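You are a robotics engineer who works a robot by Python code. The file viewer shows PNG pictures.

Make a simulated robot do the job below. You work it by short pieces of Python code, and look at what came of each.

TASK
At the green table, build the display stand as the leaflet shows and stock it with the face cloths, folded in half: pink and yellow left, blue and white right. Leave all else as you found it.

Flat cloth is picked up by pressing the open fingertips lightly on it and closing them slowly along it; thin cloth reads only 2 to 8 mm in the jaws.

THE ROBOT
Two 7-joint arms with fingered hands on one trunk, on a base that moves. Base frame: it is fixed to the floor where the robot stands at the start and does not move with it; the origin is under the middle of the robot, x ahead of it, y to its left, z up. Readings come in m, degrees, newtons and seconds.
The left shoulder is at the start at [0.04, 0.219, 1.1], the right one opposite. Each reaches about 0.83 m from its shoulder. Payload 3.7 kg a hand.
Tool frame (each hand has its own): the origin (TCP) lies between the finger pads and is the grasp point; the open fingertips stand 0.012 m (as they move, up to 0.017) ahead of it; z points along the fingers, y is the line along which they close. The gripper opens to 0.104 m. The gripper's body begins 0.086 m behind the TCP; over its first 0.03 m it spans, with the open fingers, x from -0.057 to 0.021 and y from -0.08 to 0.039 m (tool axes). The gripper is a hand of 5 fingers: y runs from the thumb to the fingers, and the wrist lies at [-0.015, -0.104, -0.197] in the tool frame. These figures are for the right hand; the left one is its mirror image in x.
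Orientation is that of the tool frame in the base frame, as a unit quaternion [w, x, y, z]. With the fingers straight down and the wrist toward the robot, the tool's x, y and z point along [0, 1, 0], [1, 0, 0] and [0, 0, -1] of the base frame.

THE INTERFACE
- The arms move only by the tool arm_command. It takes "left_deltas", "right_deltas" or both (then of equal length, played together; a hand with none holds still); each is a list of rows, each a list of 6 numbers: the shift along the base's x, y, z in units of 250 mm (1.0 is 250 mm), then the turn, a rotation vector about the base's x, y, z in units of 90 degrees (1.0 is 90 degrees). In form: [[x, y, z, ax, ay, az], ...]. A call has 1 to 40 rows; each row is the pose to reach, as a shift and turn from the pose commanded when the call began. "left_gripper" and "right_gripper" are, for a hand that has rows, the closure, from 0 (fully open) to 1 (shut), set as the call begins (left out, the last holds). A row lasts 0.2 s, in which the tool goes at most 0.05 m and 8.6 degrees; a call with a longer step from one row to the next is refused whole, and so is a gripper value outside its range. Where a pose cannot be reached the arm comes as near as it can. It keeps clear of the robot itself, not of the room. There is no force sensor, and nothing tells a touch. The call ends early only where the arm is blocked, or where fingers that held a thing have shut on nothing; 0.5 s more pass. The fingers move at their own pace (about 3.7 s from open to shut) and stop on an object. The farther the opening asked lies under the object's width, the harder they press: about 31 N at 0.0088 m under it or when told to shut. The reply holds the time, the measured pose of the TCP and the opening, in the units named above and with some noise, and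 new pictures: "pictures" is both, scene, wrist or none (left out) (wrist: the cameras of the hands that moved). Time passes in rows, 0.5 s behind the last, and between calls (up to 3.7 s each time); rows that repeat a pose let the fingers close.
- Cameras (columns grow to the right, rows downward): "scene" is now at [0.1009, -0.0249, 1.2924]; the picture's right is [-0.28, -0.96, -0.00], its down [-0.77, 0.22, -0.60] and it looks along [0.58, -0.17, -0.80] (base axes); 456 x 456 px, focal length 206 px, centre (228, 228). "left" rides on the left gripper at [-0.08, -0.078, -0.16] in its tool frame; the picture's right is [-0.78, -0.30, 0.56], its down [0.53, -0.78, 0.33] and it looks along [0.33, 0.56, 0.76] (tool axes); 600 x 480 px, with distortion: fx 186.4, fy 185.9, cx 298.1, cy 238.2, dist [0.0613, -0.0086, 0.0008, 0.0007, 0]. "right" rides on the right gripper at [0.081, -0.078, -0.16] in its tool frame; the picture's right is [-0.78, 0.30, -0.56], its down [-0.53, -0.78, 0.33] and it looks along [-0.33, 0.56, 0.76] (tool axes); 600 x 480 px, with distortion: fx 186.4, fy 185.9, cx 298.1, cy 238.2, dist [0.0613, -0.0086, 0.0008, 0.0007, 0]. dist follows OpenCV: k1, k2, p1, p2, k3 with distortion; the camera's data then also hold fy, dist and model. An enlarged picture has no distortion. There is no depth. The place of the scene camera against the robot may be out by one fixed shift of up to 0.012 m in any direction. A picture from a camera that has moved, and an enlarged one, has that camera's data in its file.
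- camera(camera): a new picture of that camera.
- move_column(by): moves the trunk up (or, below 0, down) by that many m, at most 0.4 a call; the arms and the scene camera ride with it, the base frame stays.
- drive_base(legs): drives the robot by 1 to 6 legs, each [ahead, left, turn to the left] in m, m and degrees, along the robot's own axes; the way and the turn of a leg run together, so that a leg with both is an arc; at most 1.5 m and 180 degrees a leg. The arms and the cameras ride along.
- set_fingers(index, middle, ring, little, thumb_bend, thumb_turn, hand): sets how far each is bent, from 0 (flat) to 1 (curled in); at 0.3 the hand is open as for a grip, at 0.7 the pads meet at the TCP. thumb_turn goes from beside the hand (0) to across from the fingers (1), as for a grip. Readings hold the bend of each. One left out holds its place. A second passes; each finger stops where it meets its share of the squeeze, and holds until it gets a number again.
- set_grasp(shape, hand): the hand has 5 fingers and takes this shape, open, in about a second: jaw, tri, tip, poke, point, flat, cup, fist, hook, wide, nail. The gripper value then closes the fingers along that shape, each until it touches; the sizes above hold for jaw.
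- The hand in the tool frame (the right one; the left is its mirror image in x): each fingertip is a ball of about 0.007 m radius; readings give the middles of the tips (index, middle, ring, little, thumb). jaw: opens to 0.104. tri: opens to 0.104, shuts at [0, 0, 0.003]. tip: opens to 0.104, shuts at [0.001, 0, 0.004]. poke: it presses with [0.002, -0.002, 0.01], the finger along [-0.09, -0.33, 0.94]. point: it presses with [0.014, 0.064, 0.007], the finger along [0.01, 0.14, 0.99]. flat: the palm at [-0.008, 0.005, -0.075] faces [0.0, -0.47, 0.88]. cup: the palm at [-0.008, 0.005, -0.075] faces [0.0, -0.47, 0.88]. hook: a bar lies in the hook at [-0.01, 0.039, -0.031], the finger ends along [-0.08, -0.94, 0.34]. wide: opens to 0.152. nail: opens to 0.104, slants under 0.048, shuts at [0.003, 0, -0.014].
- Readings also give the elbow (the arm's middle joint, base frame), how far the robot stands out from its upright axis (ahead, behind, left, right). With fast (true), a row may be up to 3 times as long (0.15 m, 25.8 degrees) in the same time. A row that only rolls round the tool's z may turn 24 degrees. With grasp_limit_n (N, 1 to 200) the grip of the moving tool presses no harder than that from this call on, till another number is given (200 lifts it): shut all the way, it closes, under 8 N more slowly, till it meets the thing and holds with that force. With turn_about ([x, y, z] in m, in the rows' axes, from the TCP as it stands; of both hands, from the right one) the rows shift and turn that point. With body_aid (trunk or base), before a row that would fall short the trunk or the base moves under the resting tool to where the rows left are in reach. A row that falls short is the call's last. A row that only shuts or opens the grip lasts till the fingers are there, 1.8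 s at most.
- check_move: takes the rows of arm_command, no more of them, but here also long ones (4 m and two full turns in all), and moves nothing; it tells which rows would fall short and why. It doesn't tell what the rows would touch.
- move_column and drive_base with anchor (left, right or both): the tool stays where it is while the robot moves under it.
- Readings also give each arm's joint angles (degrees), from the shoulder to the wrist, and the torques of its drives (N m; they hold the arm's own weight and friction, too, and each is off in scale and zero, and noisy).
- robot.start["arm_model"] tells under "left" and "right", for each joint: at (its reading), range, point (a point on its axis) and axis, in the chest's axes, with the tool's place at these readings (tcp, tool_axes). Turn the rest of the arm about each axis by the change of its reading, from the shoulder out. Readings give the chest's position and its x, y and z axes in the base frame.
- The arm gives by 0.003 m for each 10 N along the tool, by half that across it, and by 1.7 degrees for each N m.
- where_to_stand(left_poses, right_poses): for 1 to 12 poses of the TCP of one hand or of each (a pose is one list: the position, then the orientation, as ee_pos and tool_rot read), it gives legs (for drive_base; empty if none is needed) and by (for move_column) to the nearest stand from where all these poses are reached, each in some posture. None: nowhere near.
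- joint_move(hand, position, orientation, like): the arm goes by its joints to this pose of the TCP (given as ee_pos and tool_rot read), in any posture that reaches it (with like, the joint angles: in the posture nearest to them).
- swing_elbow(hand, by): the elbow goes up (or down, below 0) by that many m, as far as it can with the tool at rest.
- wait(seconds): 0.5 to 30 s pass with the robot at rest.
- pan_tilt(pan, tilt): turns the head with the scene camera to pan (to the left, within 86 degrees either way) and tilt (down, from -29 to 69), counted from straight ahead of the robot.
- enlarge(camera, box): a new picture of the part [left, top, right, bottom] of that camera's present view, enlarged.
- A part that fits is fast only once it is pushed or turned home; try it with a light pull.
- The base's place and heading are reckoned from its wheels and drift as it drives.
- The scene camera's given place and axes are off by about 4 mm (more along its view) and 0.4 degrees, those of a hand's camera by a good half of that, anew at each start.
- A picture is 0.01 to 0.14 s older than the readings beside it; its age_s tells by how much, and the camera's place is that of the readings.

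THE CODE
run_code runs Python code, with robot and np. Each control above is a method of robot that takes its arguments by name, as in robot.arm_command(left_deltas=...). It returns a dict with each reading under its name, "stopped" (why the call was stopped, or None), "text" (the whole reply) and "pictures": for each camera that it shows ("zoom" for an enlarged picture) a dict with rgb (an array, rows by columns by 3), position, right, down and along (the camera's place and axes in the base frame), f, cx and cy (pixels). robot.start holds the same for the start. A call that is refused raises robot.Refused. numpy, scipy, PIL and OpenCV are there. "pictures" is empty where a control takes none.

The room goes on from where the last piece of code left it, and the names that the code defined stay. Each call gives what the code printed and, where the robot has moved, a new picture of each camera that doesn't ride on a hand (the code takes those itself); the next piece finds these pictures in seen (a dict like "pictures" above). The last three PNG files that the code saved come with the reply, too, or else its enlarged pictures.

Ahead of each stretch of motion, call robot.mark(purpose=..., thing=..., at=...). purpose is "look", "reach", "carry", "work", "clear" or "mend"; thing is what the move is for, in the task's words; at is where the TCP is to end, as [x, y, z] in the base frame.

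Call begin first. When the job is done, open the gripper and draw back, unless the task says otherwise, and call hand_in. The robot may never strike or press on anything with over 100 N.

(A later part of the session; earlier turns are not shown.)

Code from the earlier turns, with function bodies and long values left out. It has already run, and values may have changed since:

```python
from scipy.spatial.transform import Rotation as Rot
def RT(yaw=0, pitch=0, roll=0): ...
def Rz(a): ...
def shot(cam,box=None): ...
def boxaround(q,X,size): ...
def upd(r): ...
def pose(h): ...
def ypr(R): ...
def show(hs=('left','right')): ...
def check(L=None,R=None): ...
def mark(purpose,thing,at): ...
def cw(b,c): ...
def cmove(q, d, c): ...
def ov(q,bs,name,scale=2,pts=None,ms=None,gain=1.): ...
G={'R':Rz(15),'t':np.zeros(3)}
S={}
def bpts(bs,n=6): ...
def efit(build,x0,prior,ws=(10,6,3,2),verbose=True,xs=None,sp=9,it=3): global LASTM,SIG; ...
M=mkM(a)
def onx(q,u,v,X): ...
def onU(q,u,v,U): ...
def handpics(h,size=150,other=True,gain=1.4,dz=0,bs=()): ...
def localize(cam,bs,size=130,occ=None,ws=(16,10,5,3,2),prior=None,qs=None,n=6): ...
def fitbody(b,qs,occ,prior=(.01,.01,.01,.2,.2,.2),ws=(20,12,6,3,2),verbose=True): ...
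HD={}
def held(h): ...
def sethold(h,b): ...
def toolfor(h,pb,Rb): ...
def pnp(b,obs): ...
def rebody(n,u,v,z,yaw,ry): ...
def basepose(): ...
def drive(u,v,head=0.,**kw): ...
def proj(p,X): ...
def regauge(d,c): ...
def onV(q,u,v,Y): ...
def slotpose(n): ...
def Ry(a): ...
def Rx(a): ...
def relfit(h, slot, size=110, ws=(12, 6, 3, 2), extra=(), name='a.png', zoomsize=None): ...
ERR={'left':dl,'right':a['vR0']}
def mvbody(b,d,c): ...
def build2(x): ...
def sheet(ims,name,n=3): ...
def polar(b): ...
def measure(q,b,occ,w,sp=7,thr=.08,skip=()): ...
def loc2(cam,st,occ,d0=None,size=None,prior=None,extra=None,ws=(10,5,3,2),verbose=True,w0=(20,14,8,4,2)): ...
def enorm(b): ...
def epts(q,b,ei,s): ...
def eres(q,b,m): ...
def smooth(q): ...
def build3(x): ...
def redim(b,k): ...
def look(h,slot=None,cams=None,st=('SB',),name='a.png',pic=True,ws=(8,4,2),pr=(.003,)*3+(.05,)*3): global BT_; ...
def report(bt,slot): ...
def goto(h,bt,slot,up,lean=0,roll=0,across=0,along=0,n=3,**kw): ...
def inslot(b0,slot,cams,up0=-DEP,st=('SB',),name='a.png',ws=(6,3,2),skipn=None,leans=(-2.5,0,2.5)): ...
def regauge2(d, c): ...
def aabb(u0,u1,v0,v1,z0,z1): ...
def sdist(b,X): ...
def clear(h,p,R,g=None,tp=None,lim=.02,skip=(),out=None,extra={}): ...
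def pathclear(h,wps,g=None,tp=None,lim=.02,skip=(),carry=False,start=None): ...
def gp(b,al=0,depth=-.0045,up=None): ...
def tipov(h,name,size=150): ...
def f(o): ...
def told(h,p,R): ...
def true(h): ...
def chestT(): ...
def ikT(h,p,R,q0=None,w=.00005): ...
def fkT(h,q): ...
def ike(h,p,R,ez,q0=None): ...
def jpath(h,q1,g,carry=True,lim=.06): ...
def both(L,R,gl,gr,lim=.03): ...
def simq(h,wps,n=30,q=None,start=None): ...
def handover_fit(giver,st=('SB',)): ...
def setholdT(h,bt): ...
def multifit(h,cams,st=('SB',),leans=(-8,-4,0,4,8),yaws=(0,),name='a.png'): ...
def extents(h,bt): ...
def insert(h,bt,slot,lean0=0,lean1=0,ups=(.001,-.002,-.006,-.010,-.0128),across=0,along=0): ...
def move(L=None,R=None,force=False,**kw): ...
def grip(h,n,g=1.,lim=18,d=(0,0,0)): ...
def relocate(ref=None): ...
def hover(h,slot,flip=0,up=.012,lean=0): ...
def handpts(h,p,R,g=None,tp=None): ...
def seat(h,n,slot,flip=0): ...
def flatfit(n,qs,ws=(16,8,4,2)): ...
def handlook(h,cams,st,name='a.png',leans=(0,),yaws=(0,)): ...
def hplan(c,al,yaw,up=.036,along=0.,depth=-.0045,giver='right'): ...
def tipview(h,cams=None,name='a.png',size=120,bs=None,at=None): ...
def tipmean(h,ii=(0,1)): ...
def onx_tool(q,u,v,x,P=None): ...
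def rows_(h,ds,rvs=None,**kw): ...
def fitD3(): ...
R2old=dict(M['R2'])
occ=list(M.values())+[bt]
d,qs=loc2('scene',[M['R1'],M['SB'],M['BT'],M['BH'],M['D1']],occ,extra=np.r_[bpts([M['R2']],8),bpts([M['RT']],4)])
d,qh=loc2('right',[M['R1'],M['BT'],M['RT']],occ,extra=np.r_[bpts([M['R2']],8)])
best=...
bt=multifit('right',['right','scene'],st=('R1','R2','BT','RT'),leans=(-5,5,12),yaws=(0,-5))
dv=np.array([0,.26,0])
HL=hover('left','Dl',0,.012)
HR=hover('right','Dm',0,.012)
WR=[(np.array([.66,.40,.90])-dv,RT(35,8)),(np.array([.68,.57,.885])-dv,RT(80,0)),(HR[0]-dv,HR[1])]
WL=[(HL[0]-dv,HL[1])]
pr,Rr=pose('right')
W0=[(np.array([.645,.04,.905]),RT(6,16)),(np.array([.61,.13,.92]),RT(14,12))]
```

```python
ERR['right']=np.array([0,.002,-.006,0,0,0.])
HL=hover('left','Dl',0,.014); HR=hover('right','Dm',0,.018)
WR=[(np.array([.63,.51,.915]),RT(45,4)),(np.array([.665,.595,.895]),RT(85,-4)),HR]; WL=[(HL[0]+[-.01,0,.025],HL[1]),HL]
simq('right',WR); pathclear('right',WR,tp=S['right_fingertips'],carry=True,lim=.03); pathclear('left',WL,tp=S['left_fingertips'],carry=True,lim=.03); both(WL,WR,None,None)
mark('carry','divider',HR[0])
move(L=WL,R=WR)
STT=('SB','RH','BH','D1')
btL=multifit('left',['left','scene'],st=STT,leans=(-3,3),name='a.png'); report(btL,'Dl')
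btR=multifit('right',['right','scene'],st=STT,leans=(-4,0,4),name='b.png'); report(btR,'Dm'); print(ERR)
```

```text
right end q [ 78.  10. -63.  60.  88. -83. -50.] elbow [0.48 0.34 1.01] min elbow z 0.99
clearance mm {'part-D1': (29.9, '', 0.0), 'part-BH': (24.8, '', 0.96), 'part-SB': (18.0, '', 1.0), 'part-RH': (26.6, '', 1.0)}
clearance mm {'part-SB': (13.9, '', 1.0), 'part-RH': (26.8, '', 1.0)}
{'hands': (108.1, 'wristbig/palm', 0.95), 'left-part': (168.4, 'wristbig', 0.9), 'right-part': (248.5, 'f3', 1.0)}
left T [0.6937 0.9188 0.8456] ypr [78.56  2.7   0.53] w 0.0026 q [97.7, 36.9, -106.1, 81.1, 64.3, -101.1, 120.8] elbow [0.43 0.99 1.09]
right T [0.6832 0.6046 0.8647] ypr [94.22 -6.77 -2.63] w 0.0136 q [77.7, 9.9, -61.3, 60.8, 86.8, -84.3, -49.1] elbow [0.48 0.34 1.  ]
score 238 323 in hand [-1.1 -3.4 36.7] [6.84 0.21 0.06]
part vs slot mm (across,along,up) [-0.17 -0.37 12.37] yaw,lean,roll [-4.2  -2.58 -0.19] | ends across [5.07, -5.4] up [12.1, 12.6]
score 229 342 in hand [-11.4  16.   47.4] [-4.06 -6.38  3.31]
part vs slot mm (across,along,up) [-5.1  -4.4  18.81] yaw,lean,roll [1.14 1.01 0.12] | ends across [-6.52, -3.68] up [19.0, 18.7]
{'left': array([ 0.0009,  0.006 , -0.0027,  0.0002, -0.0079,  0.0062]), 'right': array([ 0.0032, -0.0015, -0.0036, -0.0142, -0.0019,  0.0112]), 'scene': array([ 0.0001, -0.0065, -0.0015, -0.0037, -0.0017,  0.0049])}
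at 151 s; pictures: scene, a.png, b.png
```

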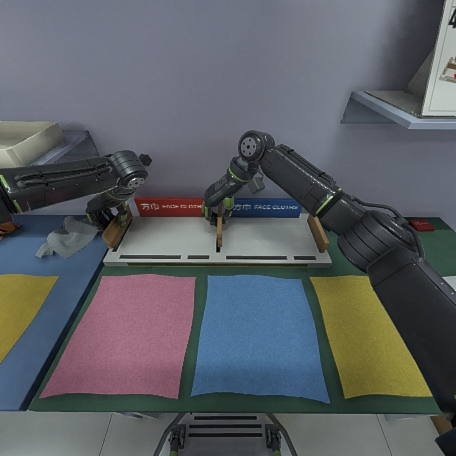

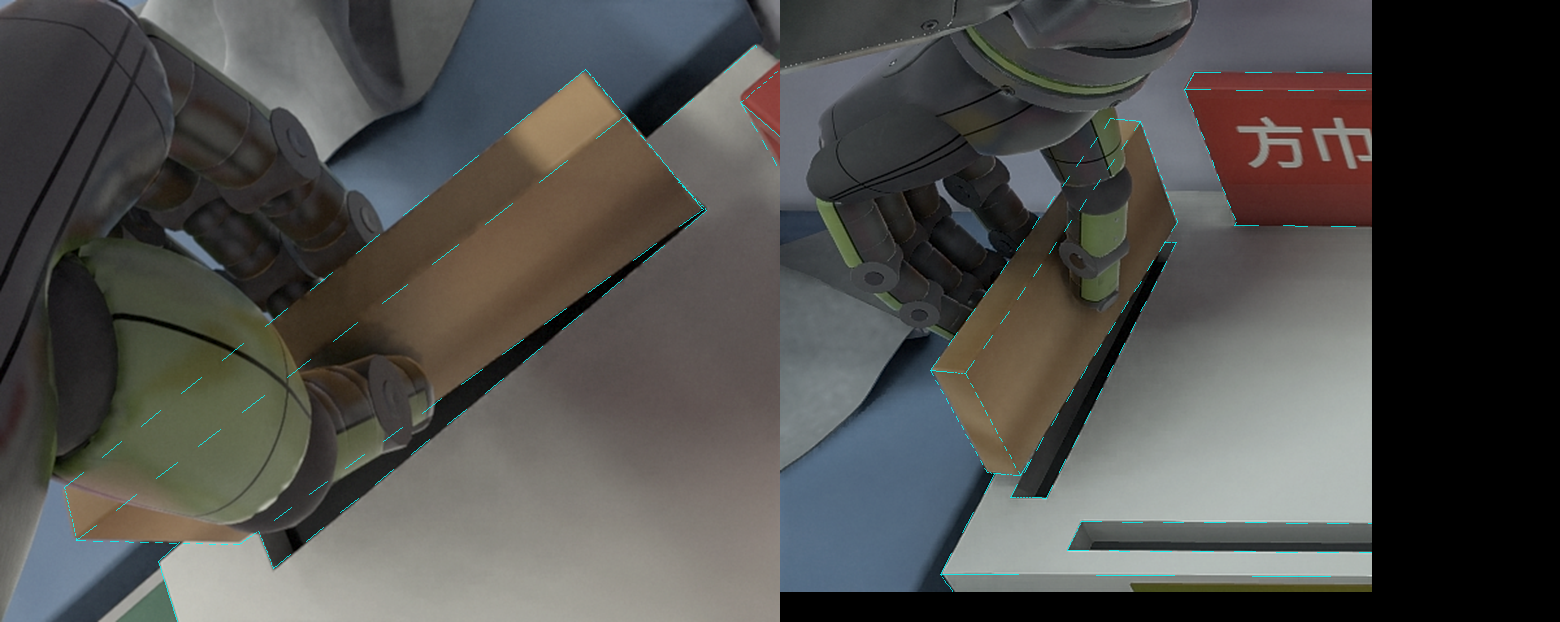

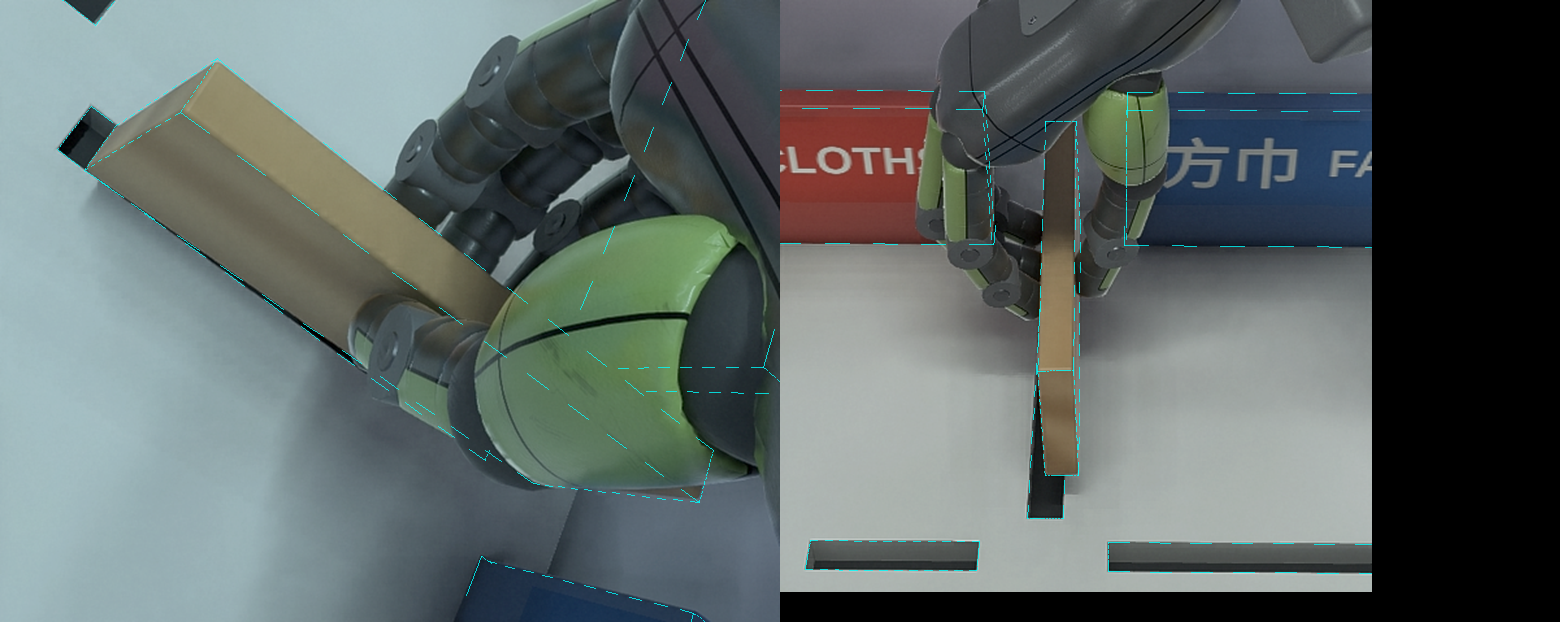

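```python
def slotrow(h,bt,slot,up,lean=0,across=0,along=0,s=1.):
    ps,Rs=slotpose(slot)
    if (Rs.T@bt['R'])[0,0]<0: Rs=Rs@Rz(180)
    c=true(h)[0]; Rd=Rs@Ry(lean)@bt['R'].T; pb=ps+Rs@np.array([across,along,up]); dp=pb+Rd@(c-bt['p'])-c
    return np.r_[s*dp@G['R']/.25,s*Rot.from_matrix(Rd).as_rotvec()@G['R']/(np.pi/2)].round(6).tolist()
def send(**kw):
    r=upd(robot.arm_command(**kw)); show([h for h in('left','right') if h+'_deltas' in kw])
    if r['stopped']: print('STOPPED',r['stopped'])
mark('carry','divider',slotpose('Dm')[0]+[0,0,.05])
send(left_deltas=[slotrow('left',btL,'Dl',.0035,s=s) for s in(.35,.75,1)],right_deltas=[slotrow('right',btR,'Dm',.0035,s=s) for s in(.35,.75,1)])
btL=look('left','Dl',st=STT,name='a.png'); btR=look('right','Dm',st=STT,name='b.png')
```

```text
left T [0.6928 0.9208 0.8371] ypr [82.93 -0.07  0.34] w 0.0018 q [96.3, 37.0, -104.7, 78.6, 66.4, -101.2, 122.8] elbow [0.43 0.99 1.08]
right T [0.6782 0.6086 0.8494] ypr [92.99 -5.84 -2.49] w 0.0136 q [76.0, 11.1, -62.8, 63.2, 87.2, -81.3, -47.2] elbow [0.47 0.33 0.99]
hand err [ 1.   5.4 -3.2] [ 0.12 -0.38  0.27]
part fit n 277 med 0.26 inl 0.94 sig [0.09 0.18 0.3 ]
in hand [-1.4 -3.3 36.7] [7.46 0.73 0.21]
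part vs slot mm (across,along,up) [-0.52 -0.04  3.46] yaw,lean,roll [0.68 0.63 0.17] | ends across [-1.37, 0.32] up [3.7, 3.2]
hand err [ 3.4 -2.2 -4.4] [-0.78 -0.09  0.66]
part fit n 332 med 0.26 inl 0.94 sig [0.08 0.13 0.27]
in hand [-11.1  16.5  47.6] [-3.95 -6.42  3.47]
part vs slot mm (across,along,up) [-0.89  0.7   2.63] yaw,lean,roll [0.02 0.02 0.5 ] | ends across [-0.92, -0.86] up [3.3, 2.0]
at 152 s; pictures: scene, a.png, b.png
```

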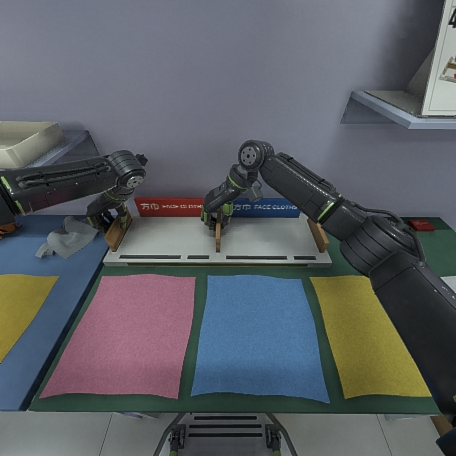

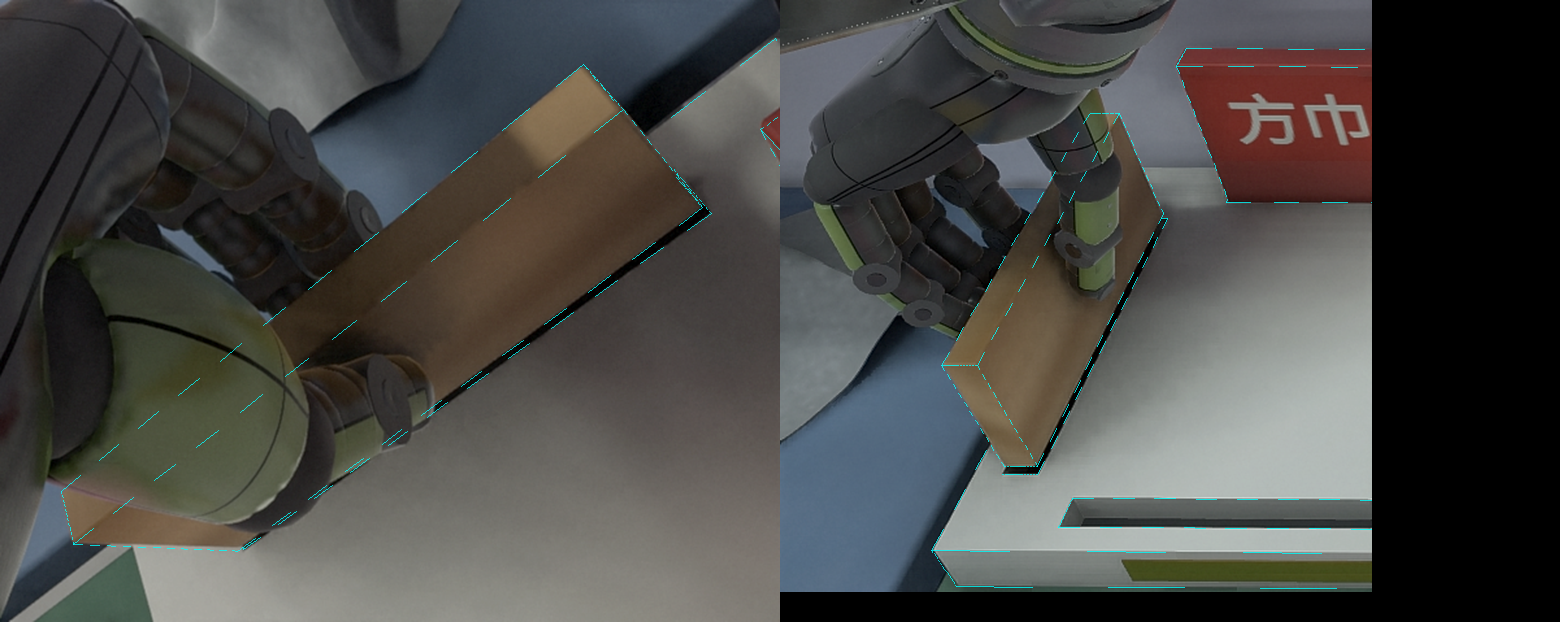

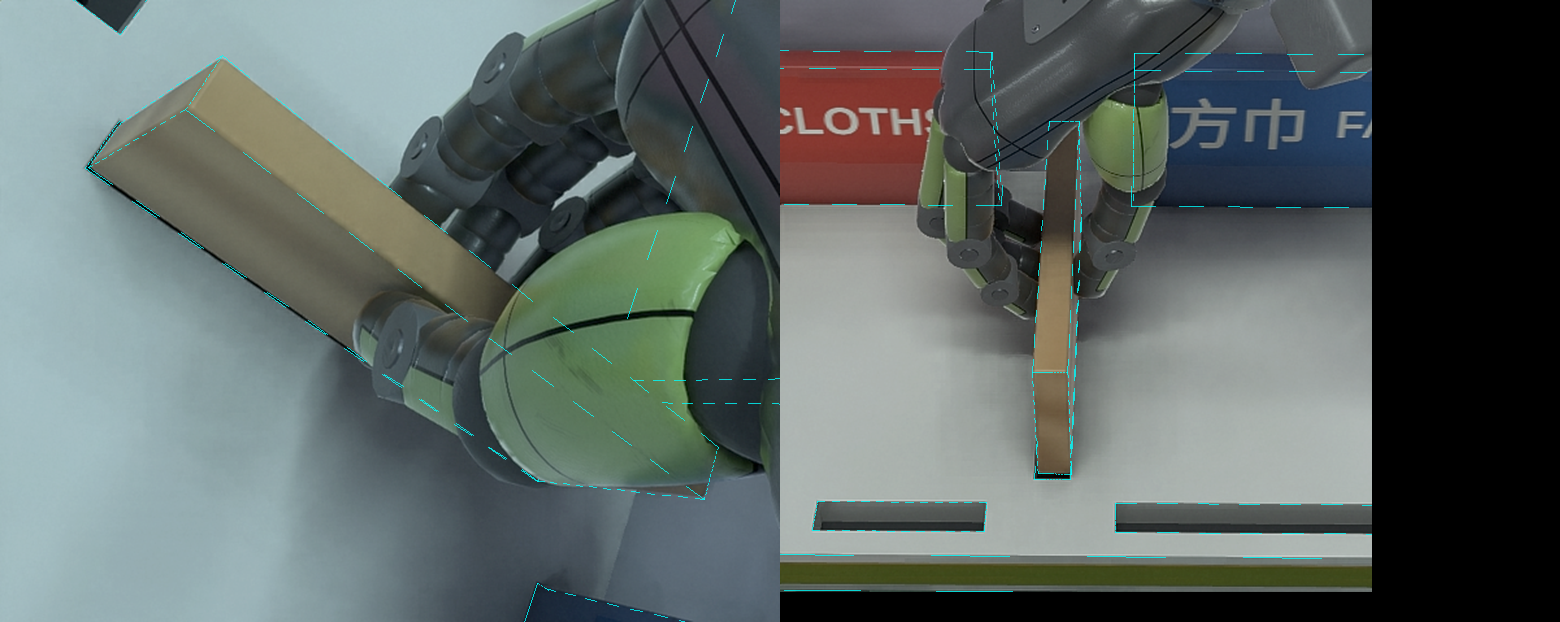

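```python
ups=(.002,.0005,-.002,-.006,-.010,-.0128)
mark('work','divider',slotpose('Dm')[0]+[0,0,.035])
pl0=pose('left')[0].copy(); pr0=pose('right')[0].copy()
send(left_deltas=[slotrow('left',btL,'Dl',u_) for u_ in ups],right_deltas=[slotrow('right',btR,'Dm',u_) for u_ in ups])
print((pose('left')[0]-pl0).round(4),(pose('right')[0]-pr0).round(4))
bL=inslot(HD['left'],'Dl',['left','scene'],st=STT,name='a.png'); bR=inslot(HD['right'],'Dm',['right','scene'],st=STT,name='b.png')
```

```text
left T [0.6921 0.9208 0.822 ] ypr [82.1   0.81  0.05] w 0.0016 q [95.2, 36.5, -106.6, 78.6, 65.5, -99.1, 123.9] elbow [0.43 0.99 1.08]
right T [0.6771 0.6109 0.8388] ypr [93.08 -5.29 -3.35] w 0.0131 q [74.5, 11.3, -62.9, 63.9, 86.2, -79.5, -47.8] elbow [0.47 0.33 0.99]
[-0.0007  0.     -0.0151] [-0.0011  0.0023 -0.0106]
part vs slot mm (across,along,up) [  0.27   0.01 -10.58] yaw,lean,roll [ 0.   -0.46 -0.53] | ends across [0.28, 0.26] up [-11.2, -9.9]
score 106 of 147 sig up mm 0.43
part vs slot mm (across,along,up) [ 0.14 -0.47 -7.54] yaw,lean,roll [ 0.    0.78 -2.86] | ends across [0.09, 0.19] up [-11.1, -4.0]
score 160 of 258 sig up mm 0.37
at 154 s; pictures: scene, a.png, b.png
```

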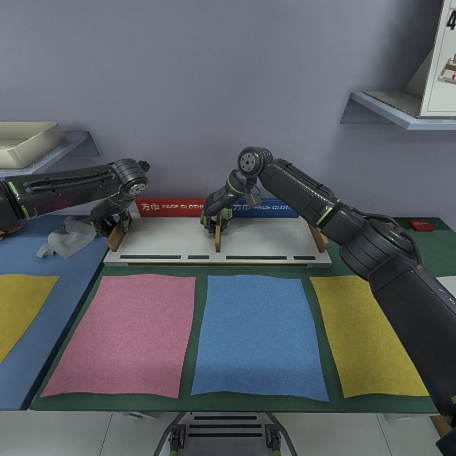

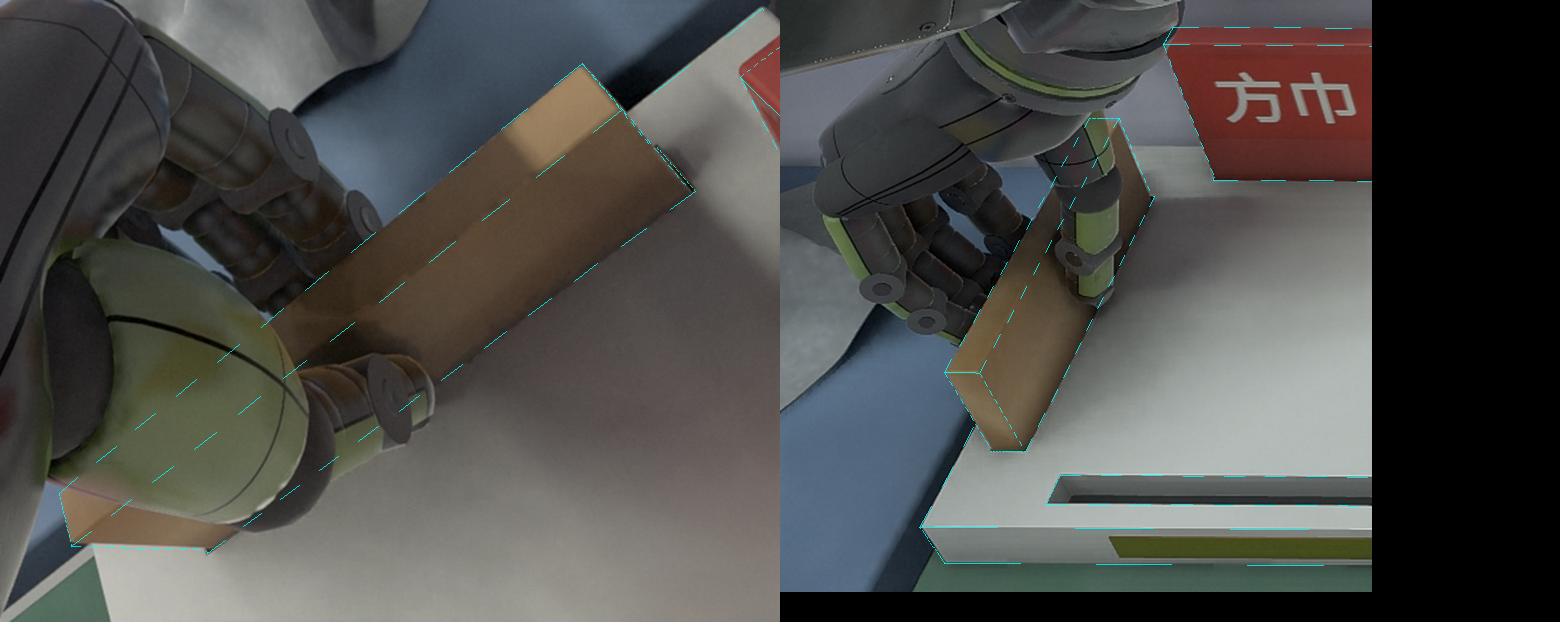

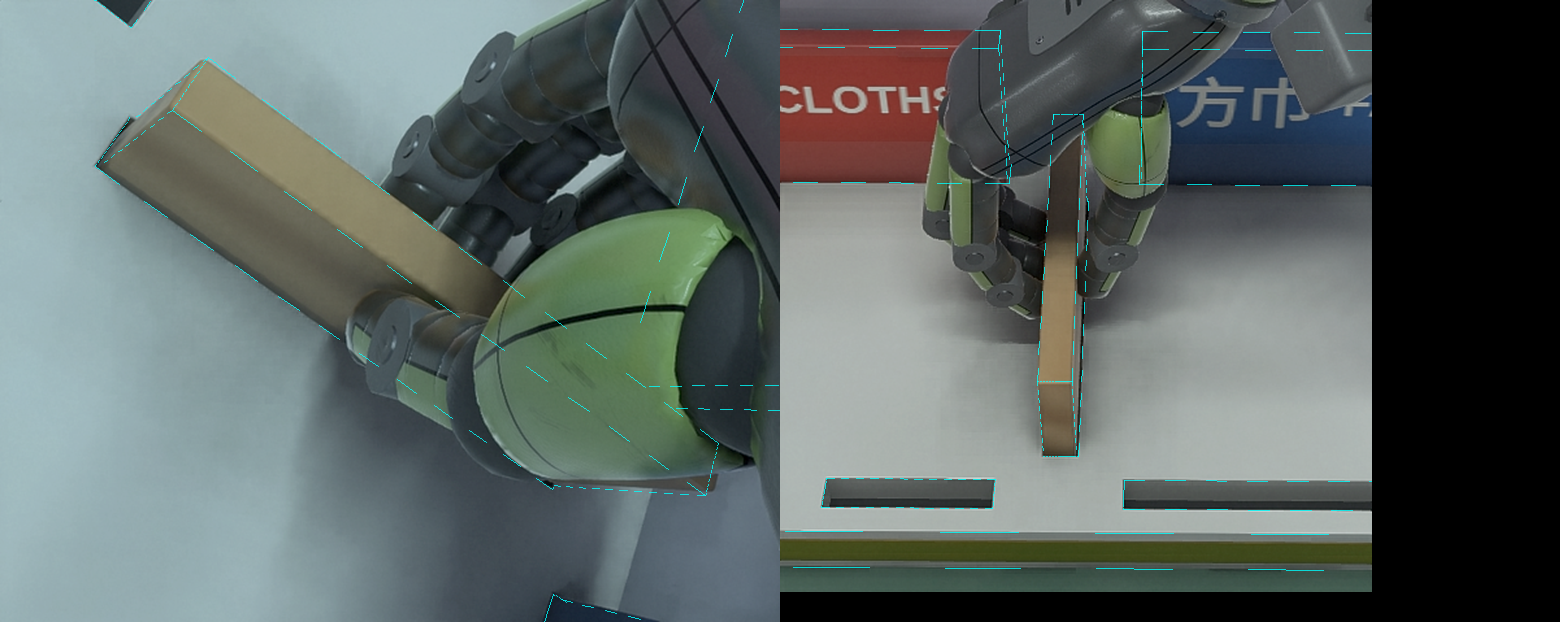

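```python
setholdT('right',bR)
btR=look('right','Dm',st=STT,name='b.png',pr=(.002,.002,.003,.05,.06,.03))
q=shot('right'); ps,Rs=slotpose('Dm'); far=ps+[.07,0,0]
z=shot('right',boxaround(q,[far],100)); ov(cmove(z,ERR['right'],z['tool'][0]),list(M.values())+[btR],'a.png',2,gain=1.6)
q=shot('scene'); z=shot('scene',boxaround(q,[far],50)); ov(cmove(z,ERR['scene'],np.array(z['position'])),list(M.values())+[btR],'c.png',2,gain=1.8)
print(M['SB']['slots']['Dm'],btR['dim'])
```

```text
hand err [ 3.4 -1.6 -4.7] [-0.82 -0.07  0.67]
part fit n 284 med 0.21 inl 0.91 sig [0.07 0.2  0.33]
in hand [-13.3  13.3  45.9] [-4.39 -4.86 -1.06]
part vs slot mm (across,along,up) [-0.3  -1.13 -5.76] yaw,lean,roll [-0.32  0.99 -4.87] | ends across [-0.01, -0.59] up [-11.8, 0.3]
(0, 0, np.float64(0.14417537445787), np.float64(0.013330298501499053)) [0.0124 0.1428 0.055 ]
at 154 s; pictures: b.png, a.png, c.png
```

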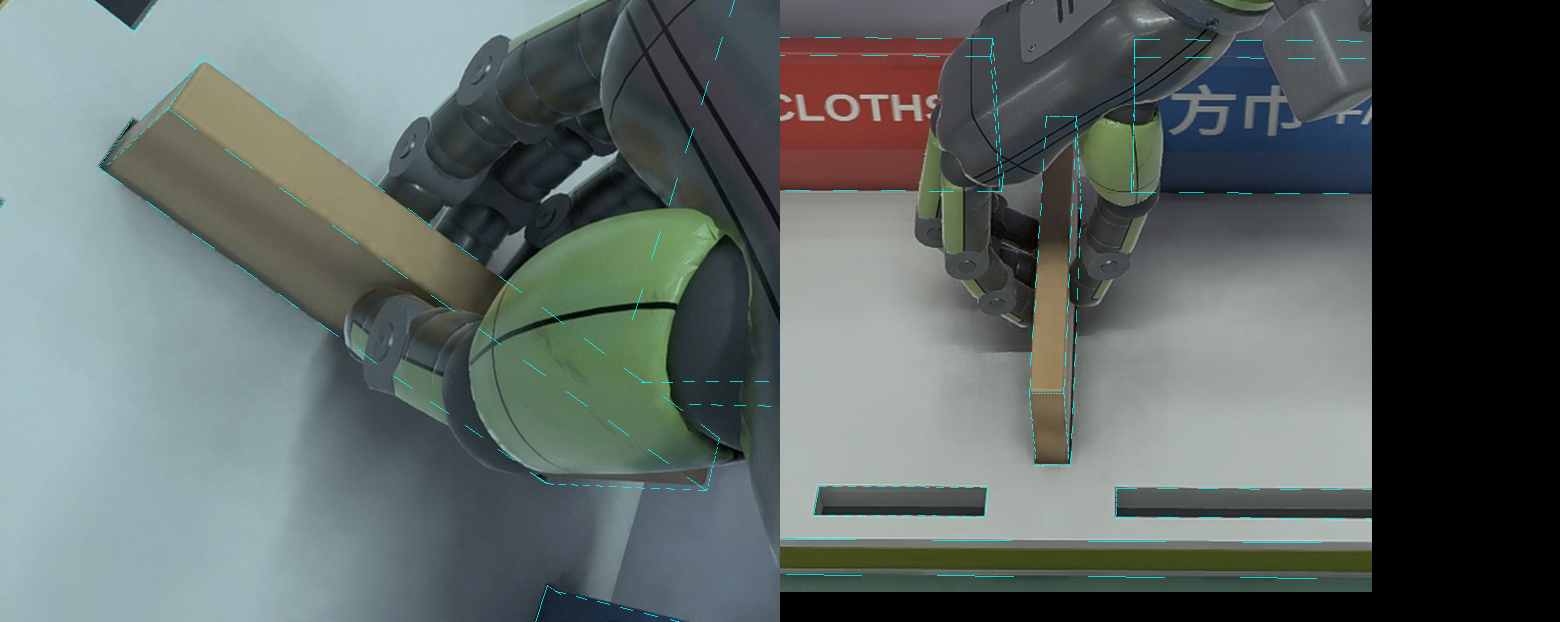

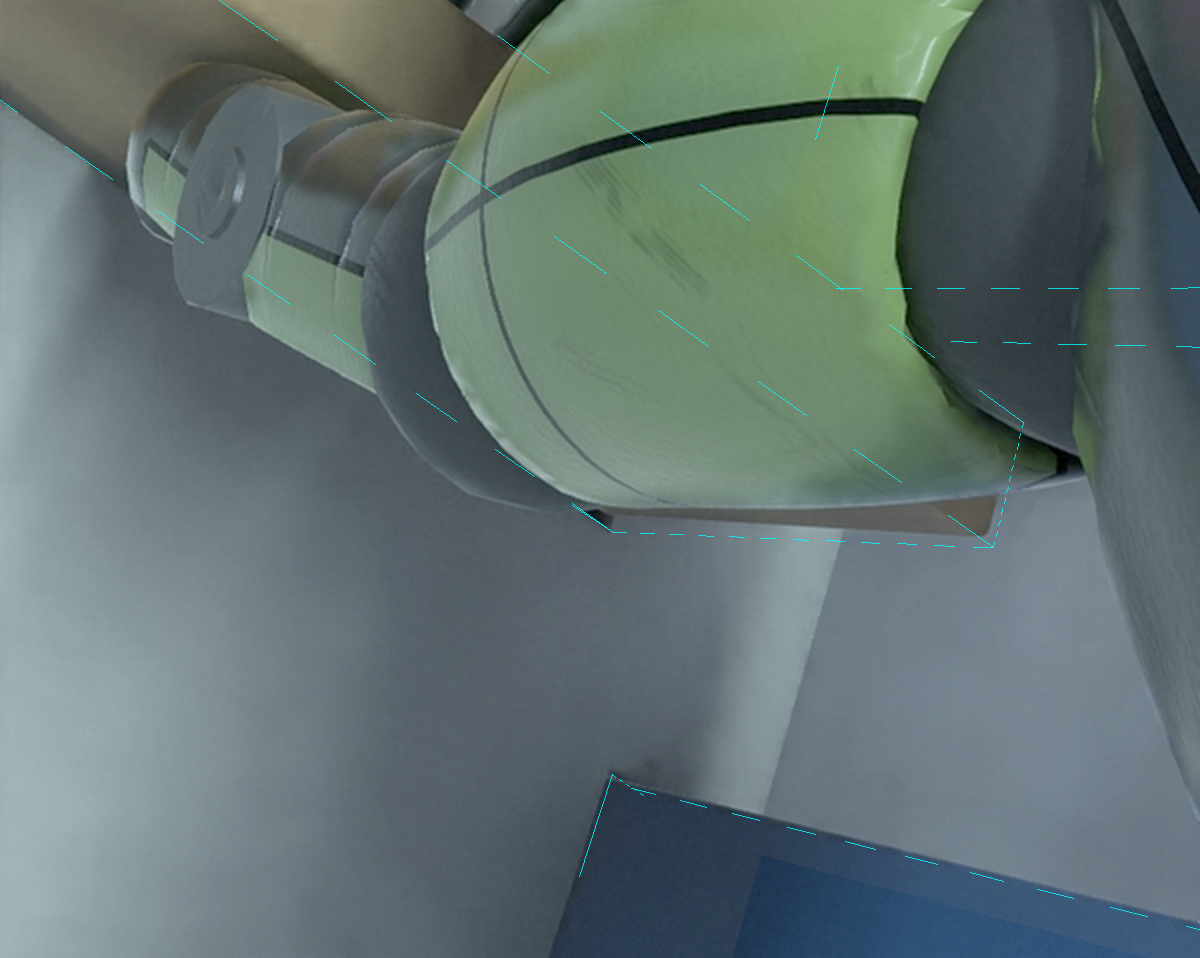

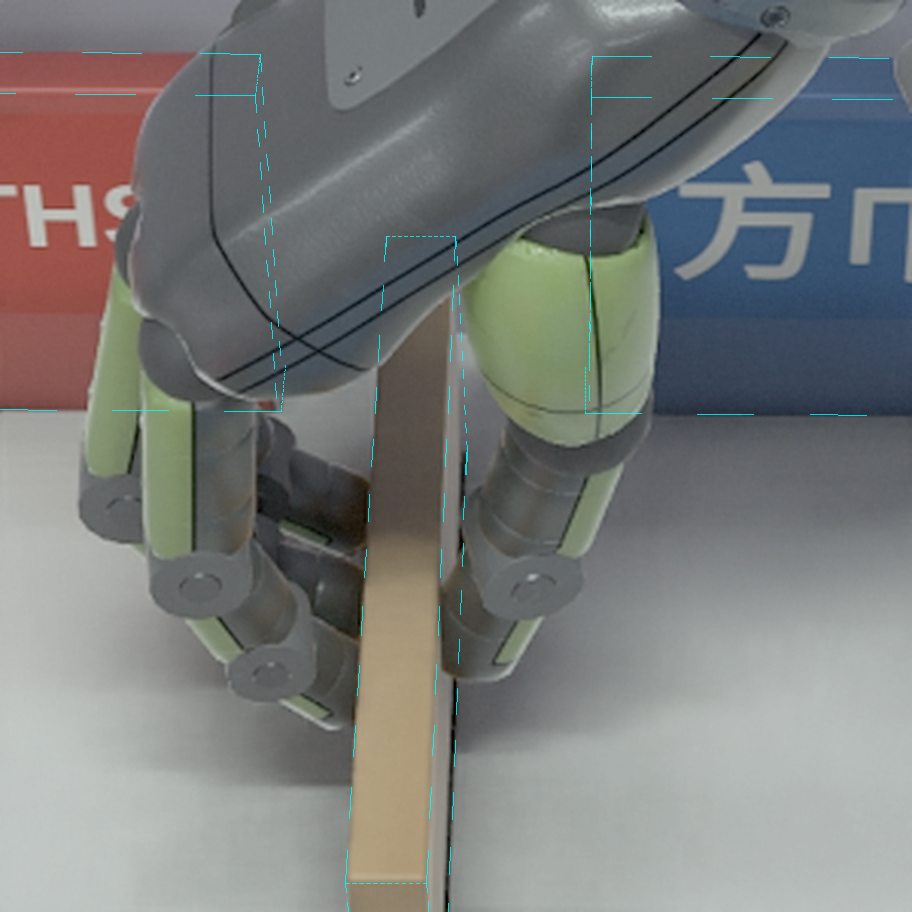

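```python
ab=((btR['p']-true('right')[0])@G['R']).tolist()
mark('work','divider',pose('right')[0]+[0,0,-.006])
rows_('right',[(0,-.0004,.004),(0,-.0010,.0045),(0,-.0012,.003),(0,-.001,.0005),(0,-.0007,-.0015),(0,-.0005,-.0025)],[(0,0,-.8),(0,0,-2),(0,1,-2.2),(0,2.5,-1.6),(0,3.8,-1),(0,4.3,-.7)],turn_about=ab)
bR=inslot(HD['right'],'Dm',['right','scene'],st=STT,name='b.png')
setholdT('right',bR); btR=look('right','Dm',st=STT,name='a.png',pr=(.002,.002,.003,.05,.06,.03))
```

```text
right T [0.6796 0.611  0.8367] ypr [92.71 -4.96  1.06] w 0.0131 q [75.4, 8.5, -62.1, 56.4, 88.6, -82.3, -50.0] elbow [0.47 0.35 0.99]
part vs slot mm (across,along,up) [-0.22 -0.32 -7.55] yaw,lean,roll [ 0.    0.59 -3.37] | ends across [-0.26, -0.17] up [-11.7, -3.4]
score 89 of 156 sig up mm 0.52
hand err [ 2.8 -1.5 -5.4] [-0.89 -1.34  0.59]
part fit n 197 med 0.26 inl 0.95 sig [0.09 0.26 0.43]
in hand [-13.6  12.2  43. ] [-3.11 -3.96 -4.53]
part vs slot mm (across,along,up) [-1.1  -1.   -6.39] yaw,lean,roll [ 0.1   1.94 -5.09] | ends across [-1.44, -0.76] up [-12.7, -0.1]
at 155 s; pictures: scene, b.png, a.png
```

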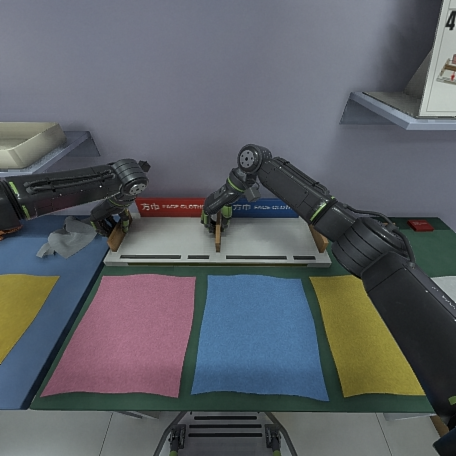

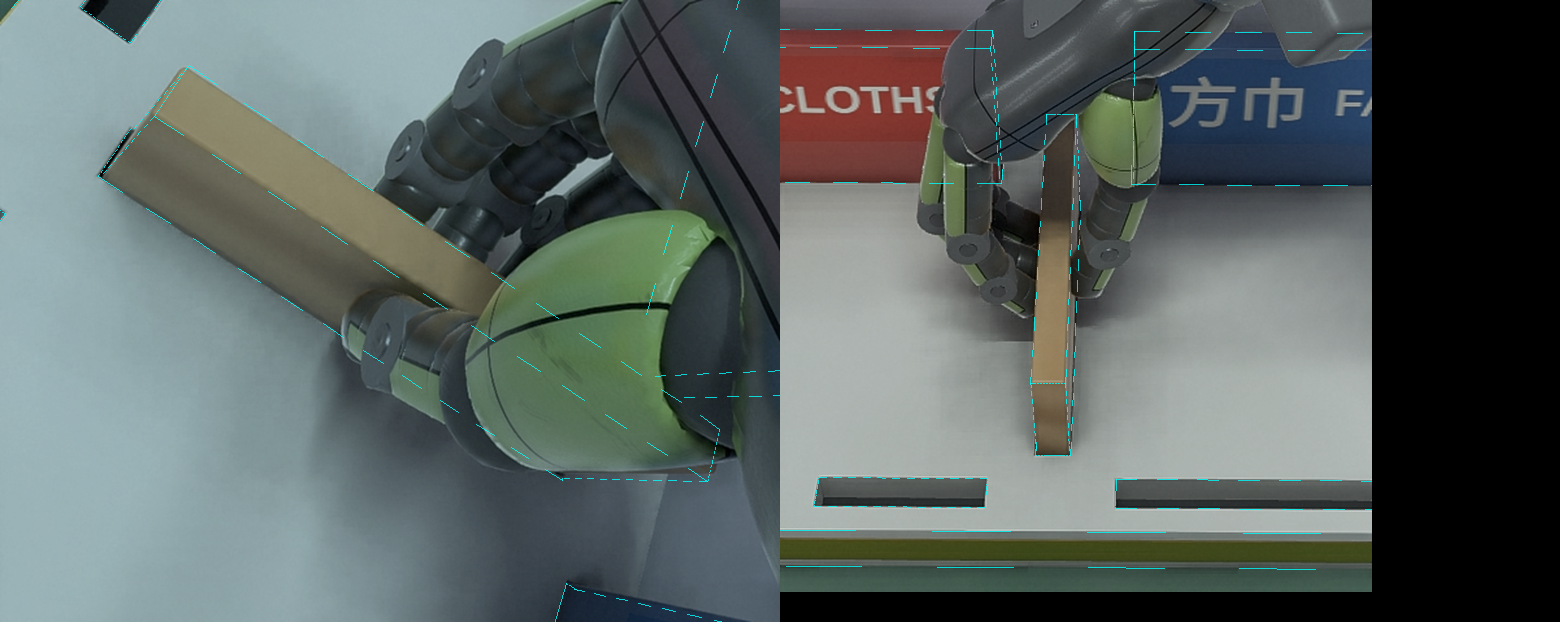

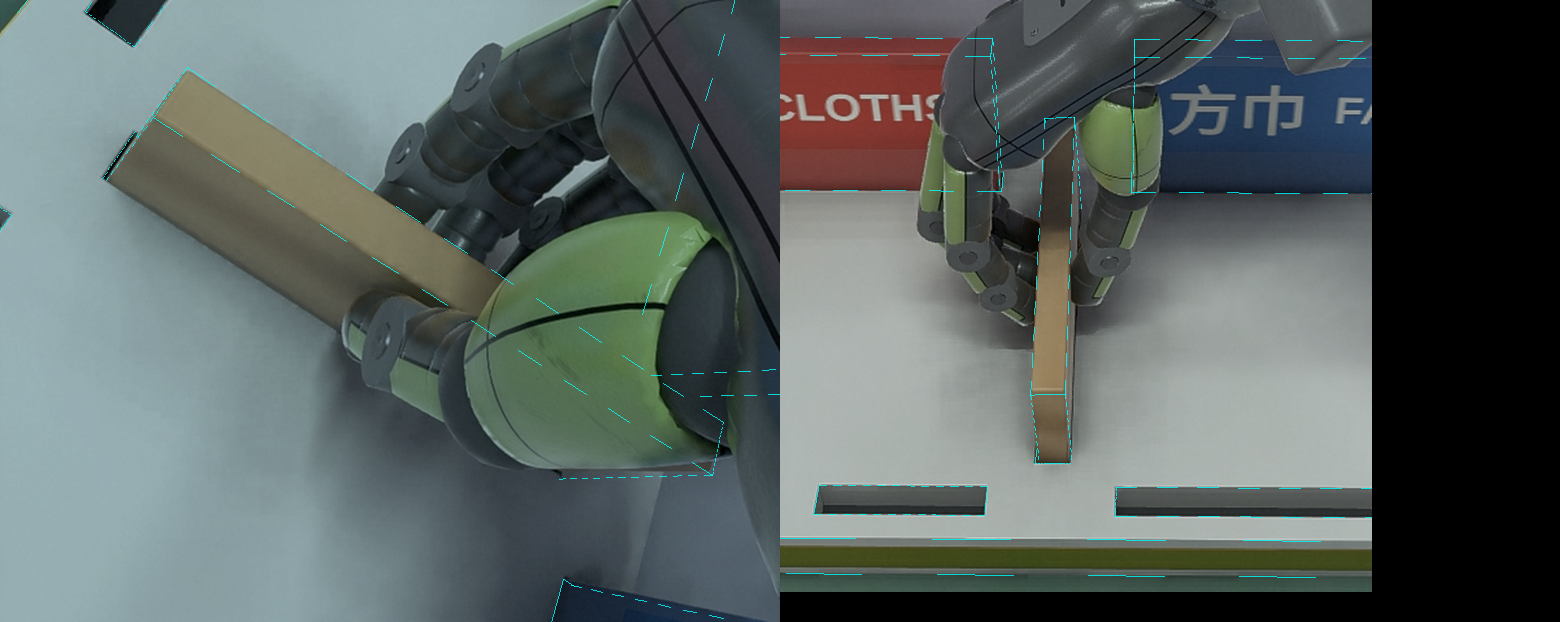

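```python
q=shot('right'); near=ps+[-.07,0,0]
z1=shot('right',boxaround(q,[near],60)); i1=ov(cmove(z1,ERR['right'],z1['tool'][0]),[M['SB']],None,1.5,gain=1.4)
z2=shot('right',boxaround(q,[far],60)); i2=ov(cmove(z2,ERR['right'],z2['tool'][0]),[M['SB']],None,1.5,gain=2.2)
sheet([i1,i2],'a.png',2)
q=shot('scene'); z3=shot('scene',boxaround(q,[ps+[.03,0,0]],40)); i3=ov(z3,[],None,2,gain=1.8)
z4=shot('scene',boxaround(q,[ps+[-.04,0,0]],40)); i4=ov(z4,[],None,2,gain=1.4); sheet([i3,i4],'b.png',2)
```

```text
at 155 s; pictures: a.png, b.png
```

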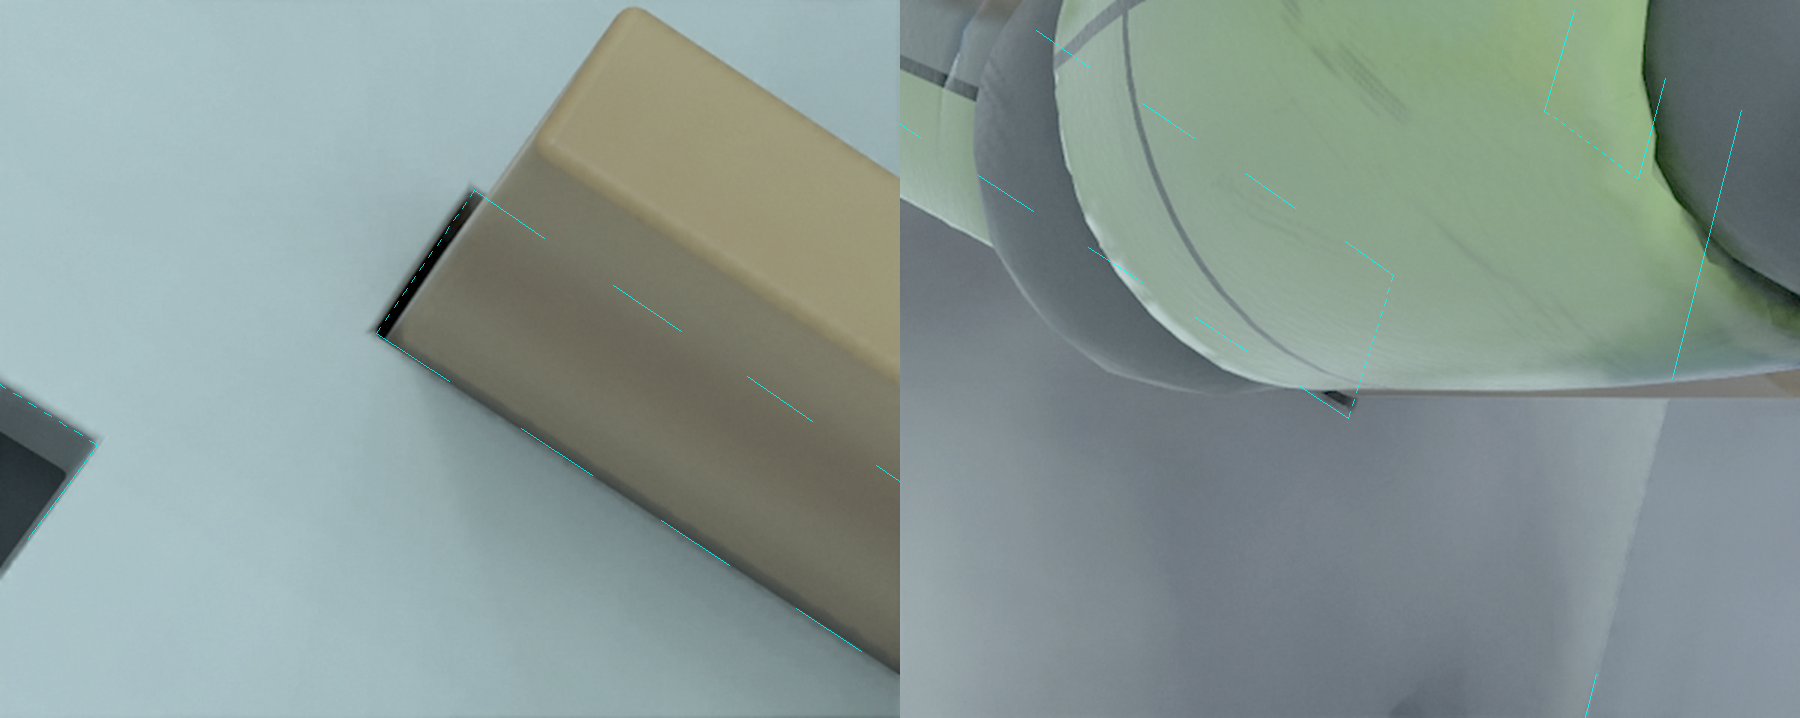

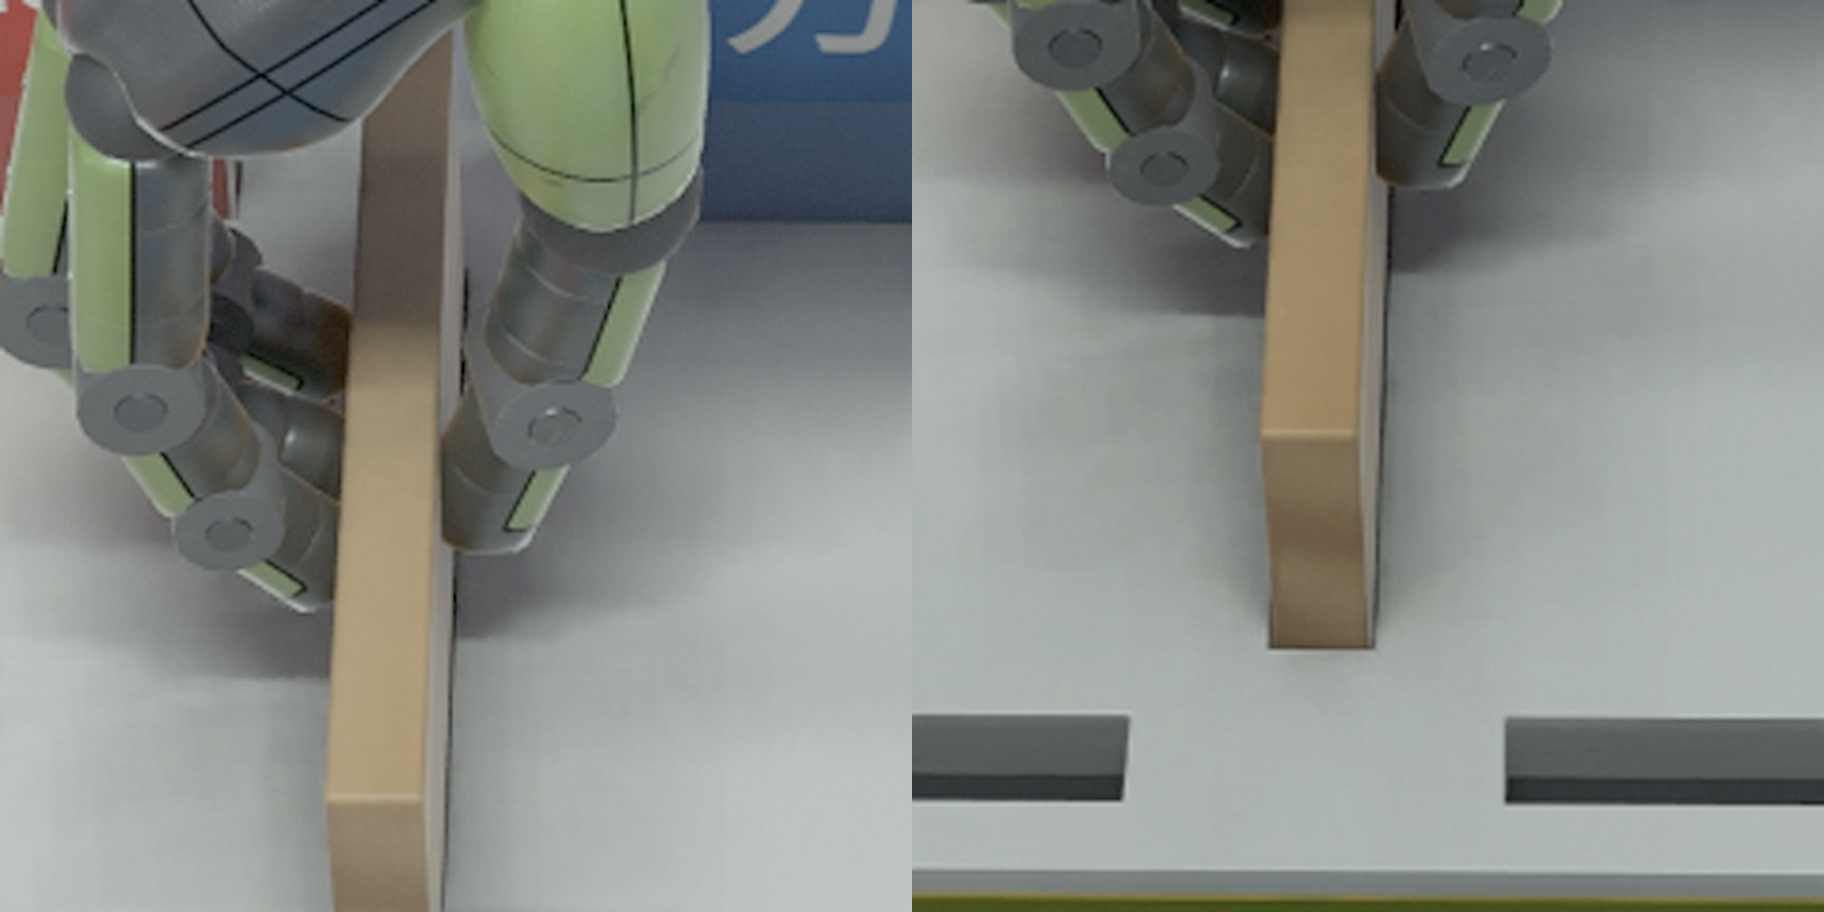

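```python
mark('work','divider',pose('right')[0]+[0,0,-.006])
rows_('right',[(-.001,0,.003),(-.003,0,.003),(-.004,0,.002),(-.004,0,.0005),(-.002,0,-.001),(0,0,-.002),(.0005,0,-.0025)],[(0,0,0),(0,0,.2),(0,0,.3),(0,0,.3),(0,.3,.3),(0,.6,.3),(0,.8,.3)])
bR=inslot(HD['right'],'Dm',['right','scene'],st=STT,name='b.png')
```

```text
right T [0.6807 0.6103 0.8327] ypr [93.08 -5.03  1.76] w 0.0126 q [75.2, 8.1, -62.0, 55.2, 88.7, -82.7, -50.9] elbow [0.47 0.35 0.99]
part vs slot mm (across,along,up) [ -0.98  -0.17 -10.97] yaw,lean,roll [-0.    1.36 -0.4 ] | ends across [-0.99, -0.97] up [-11.5, -10.5]
score 158 of 220 sig up mm 0.35
at 157 s; pictures: scene, b.png
```

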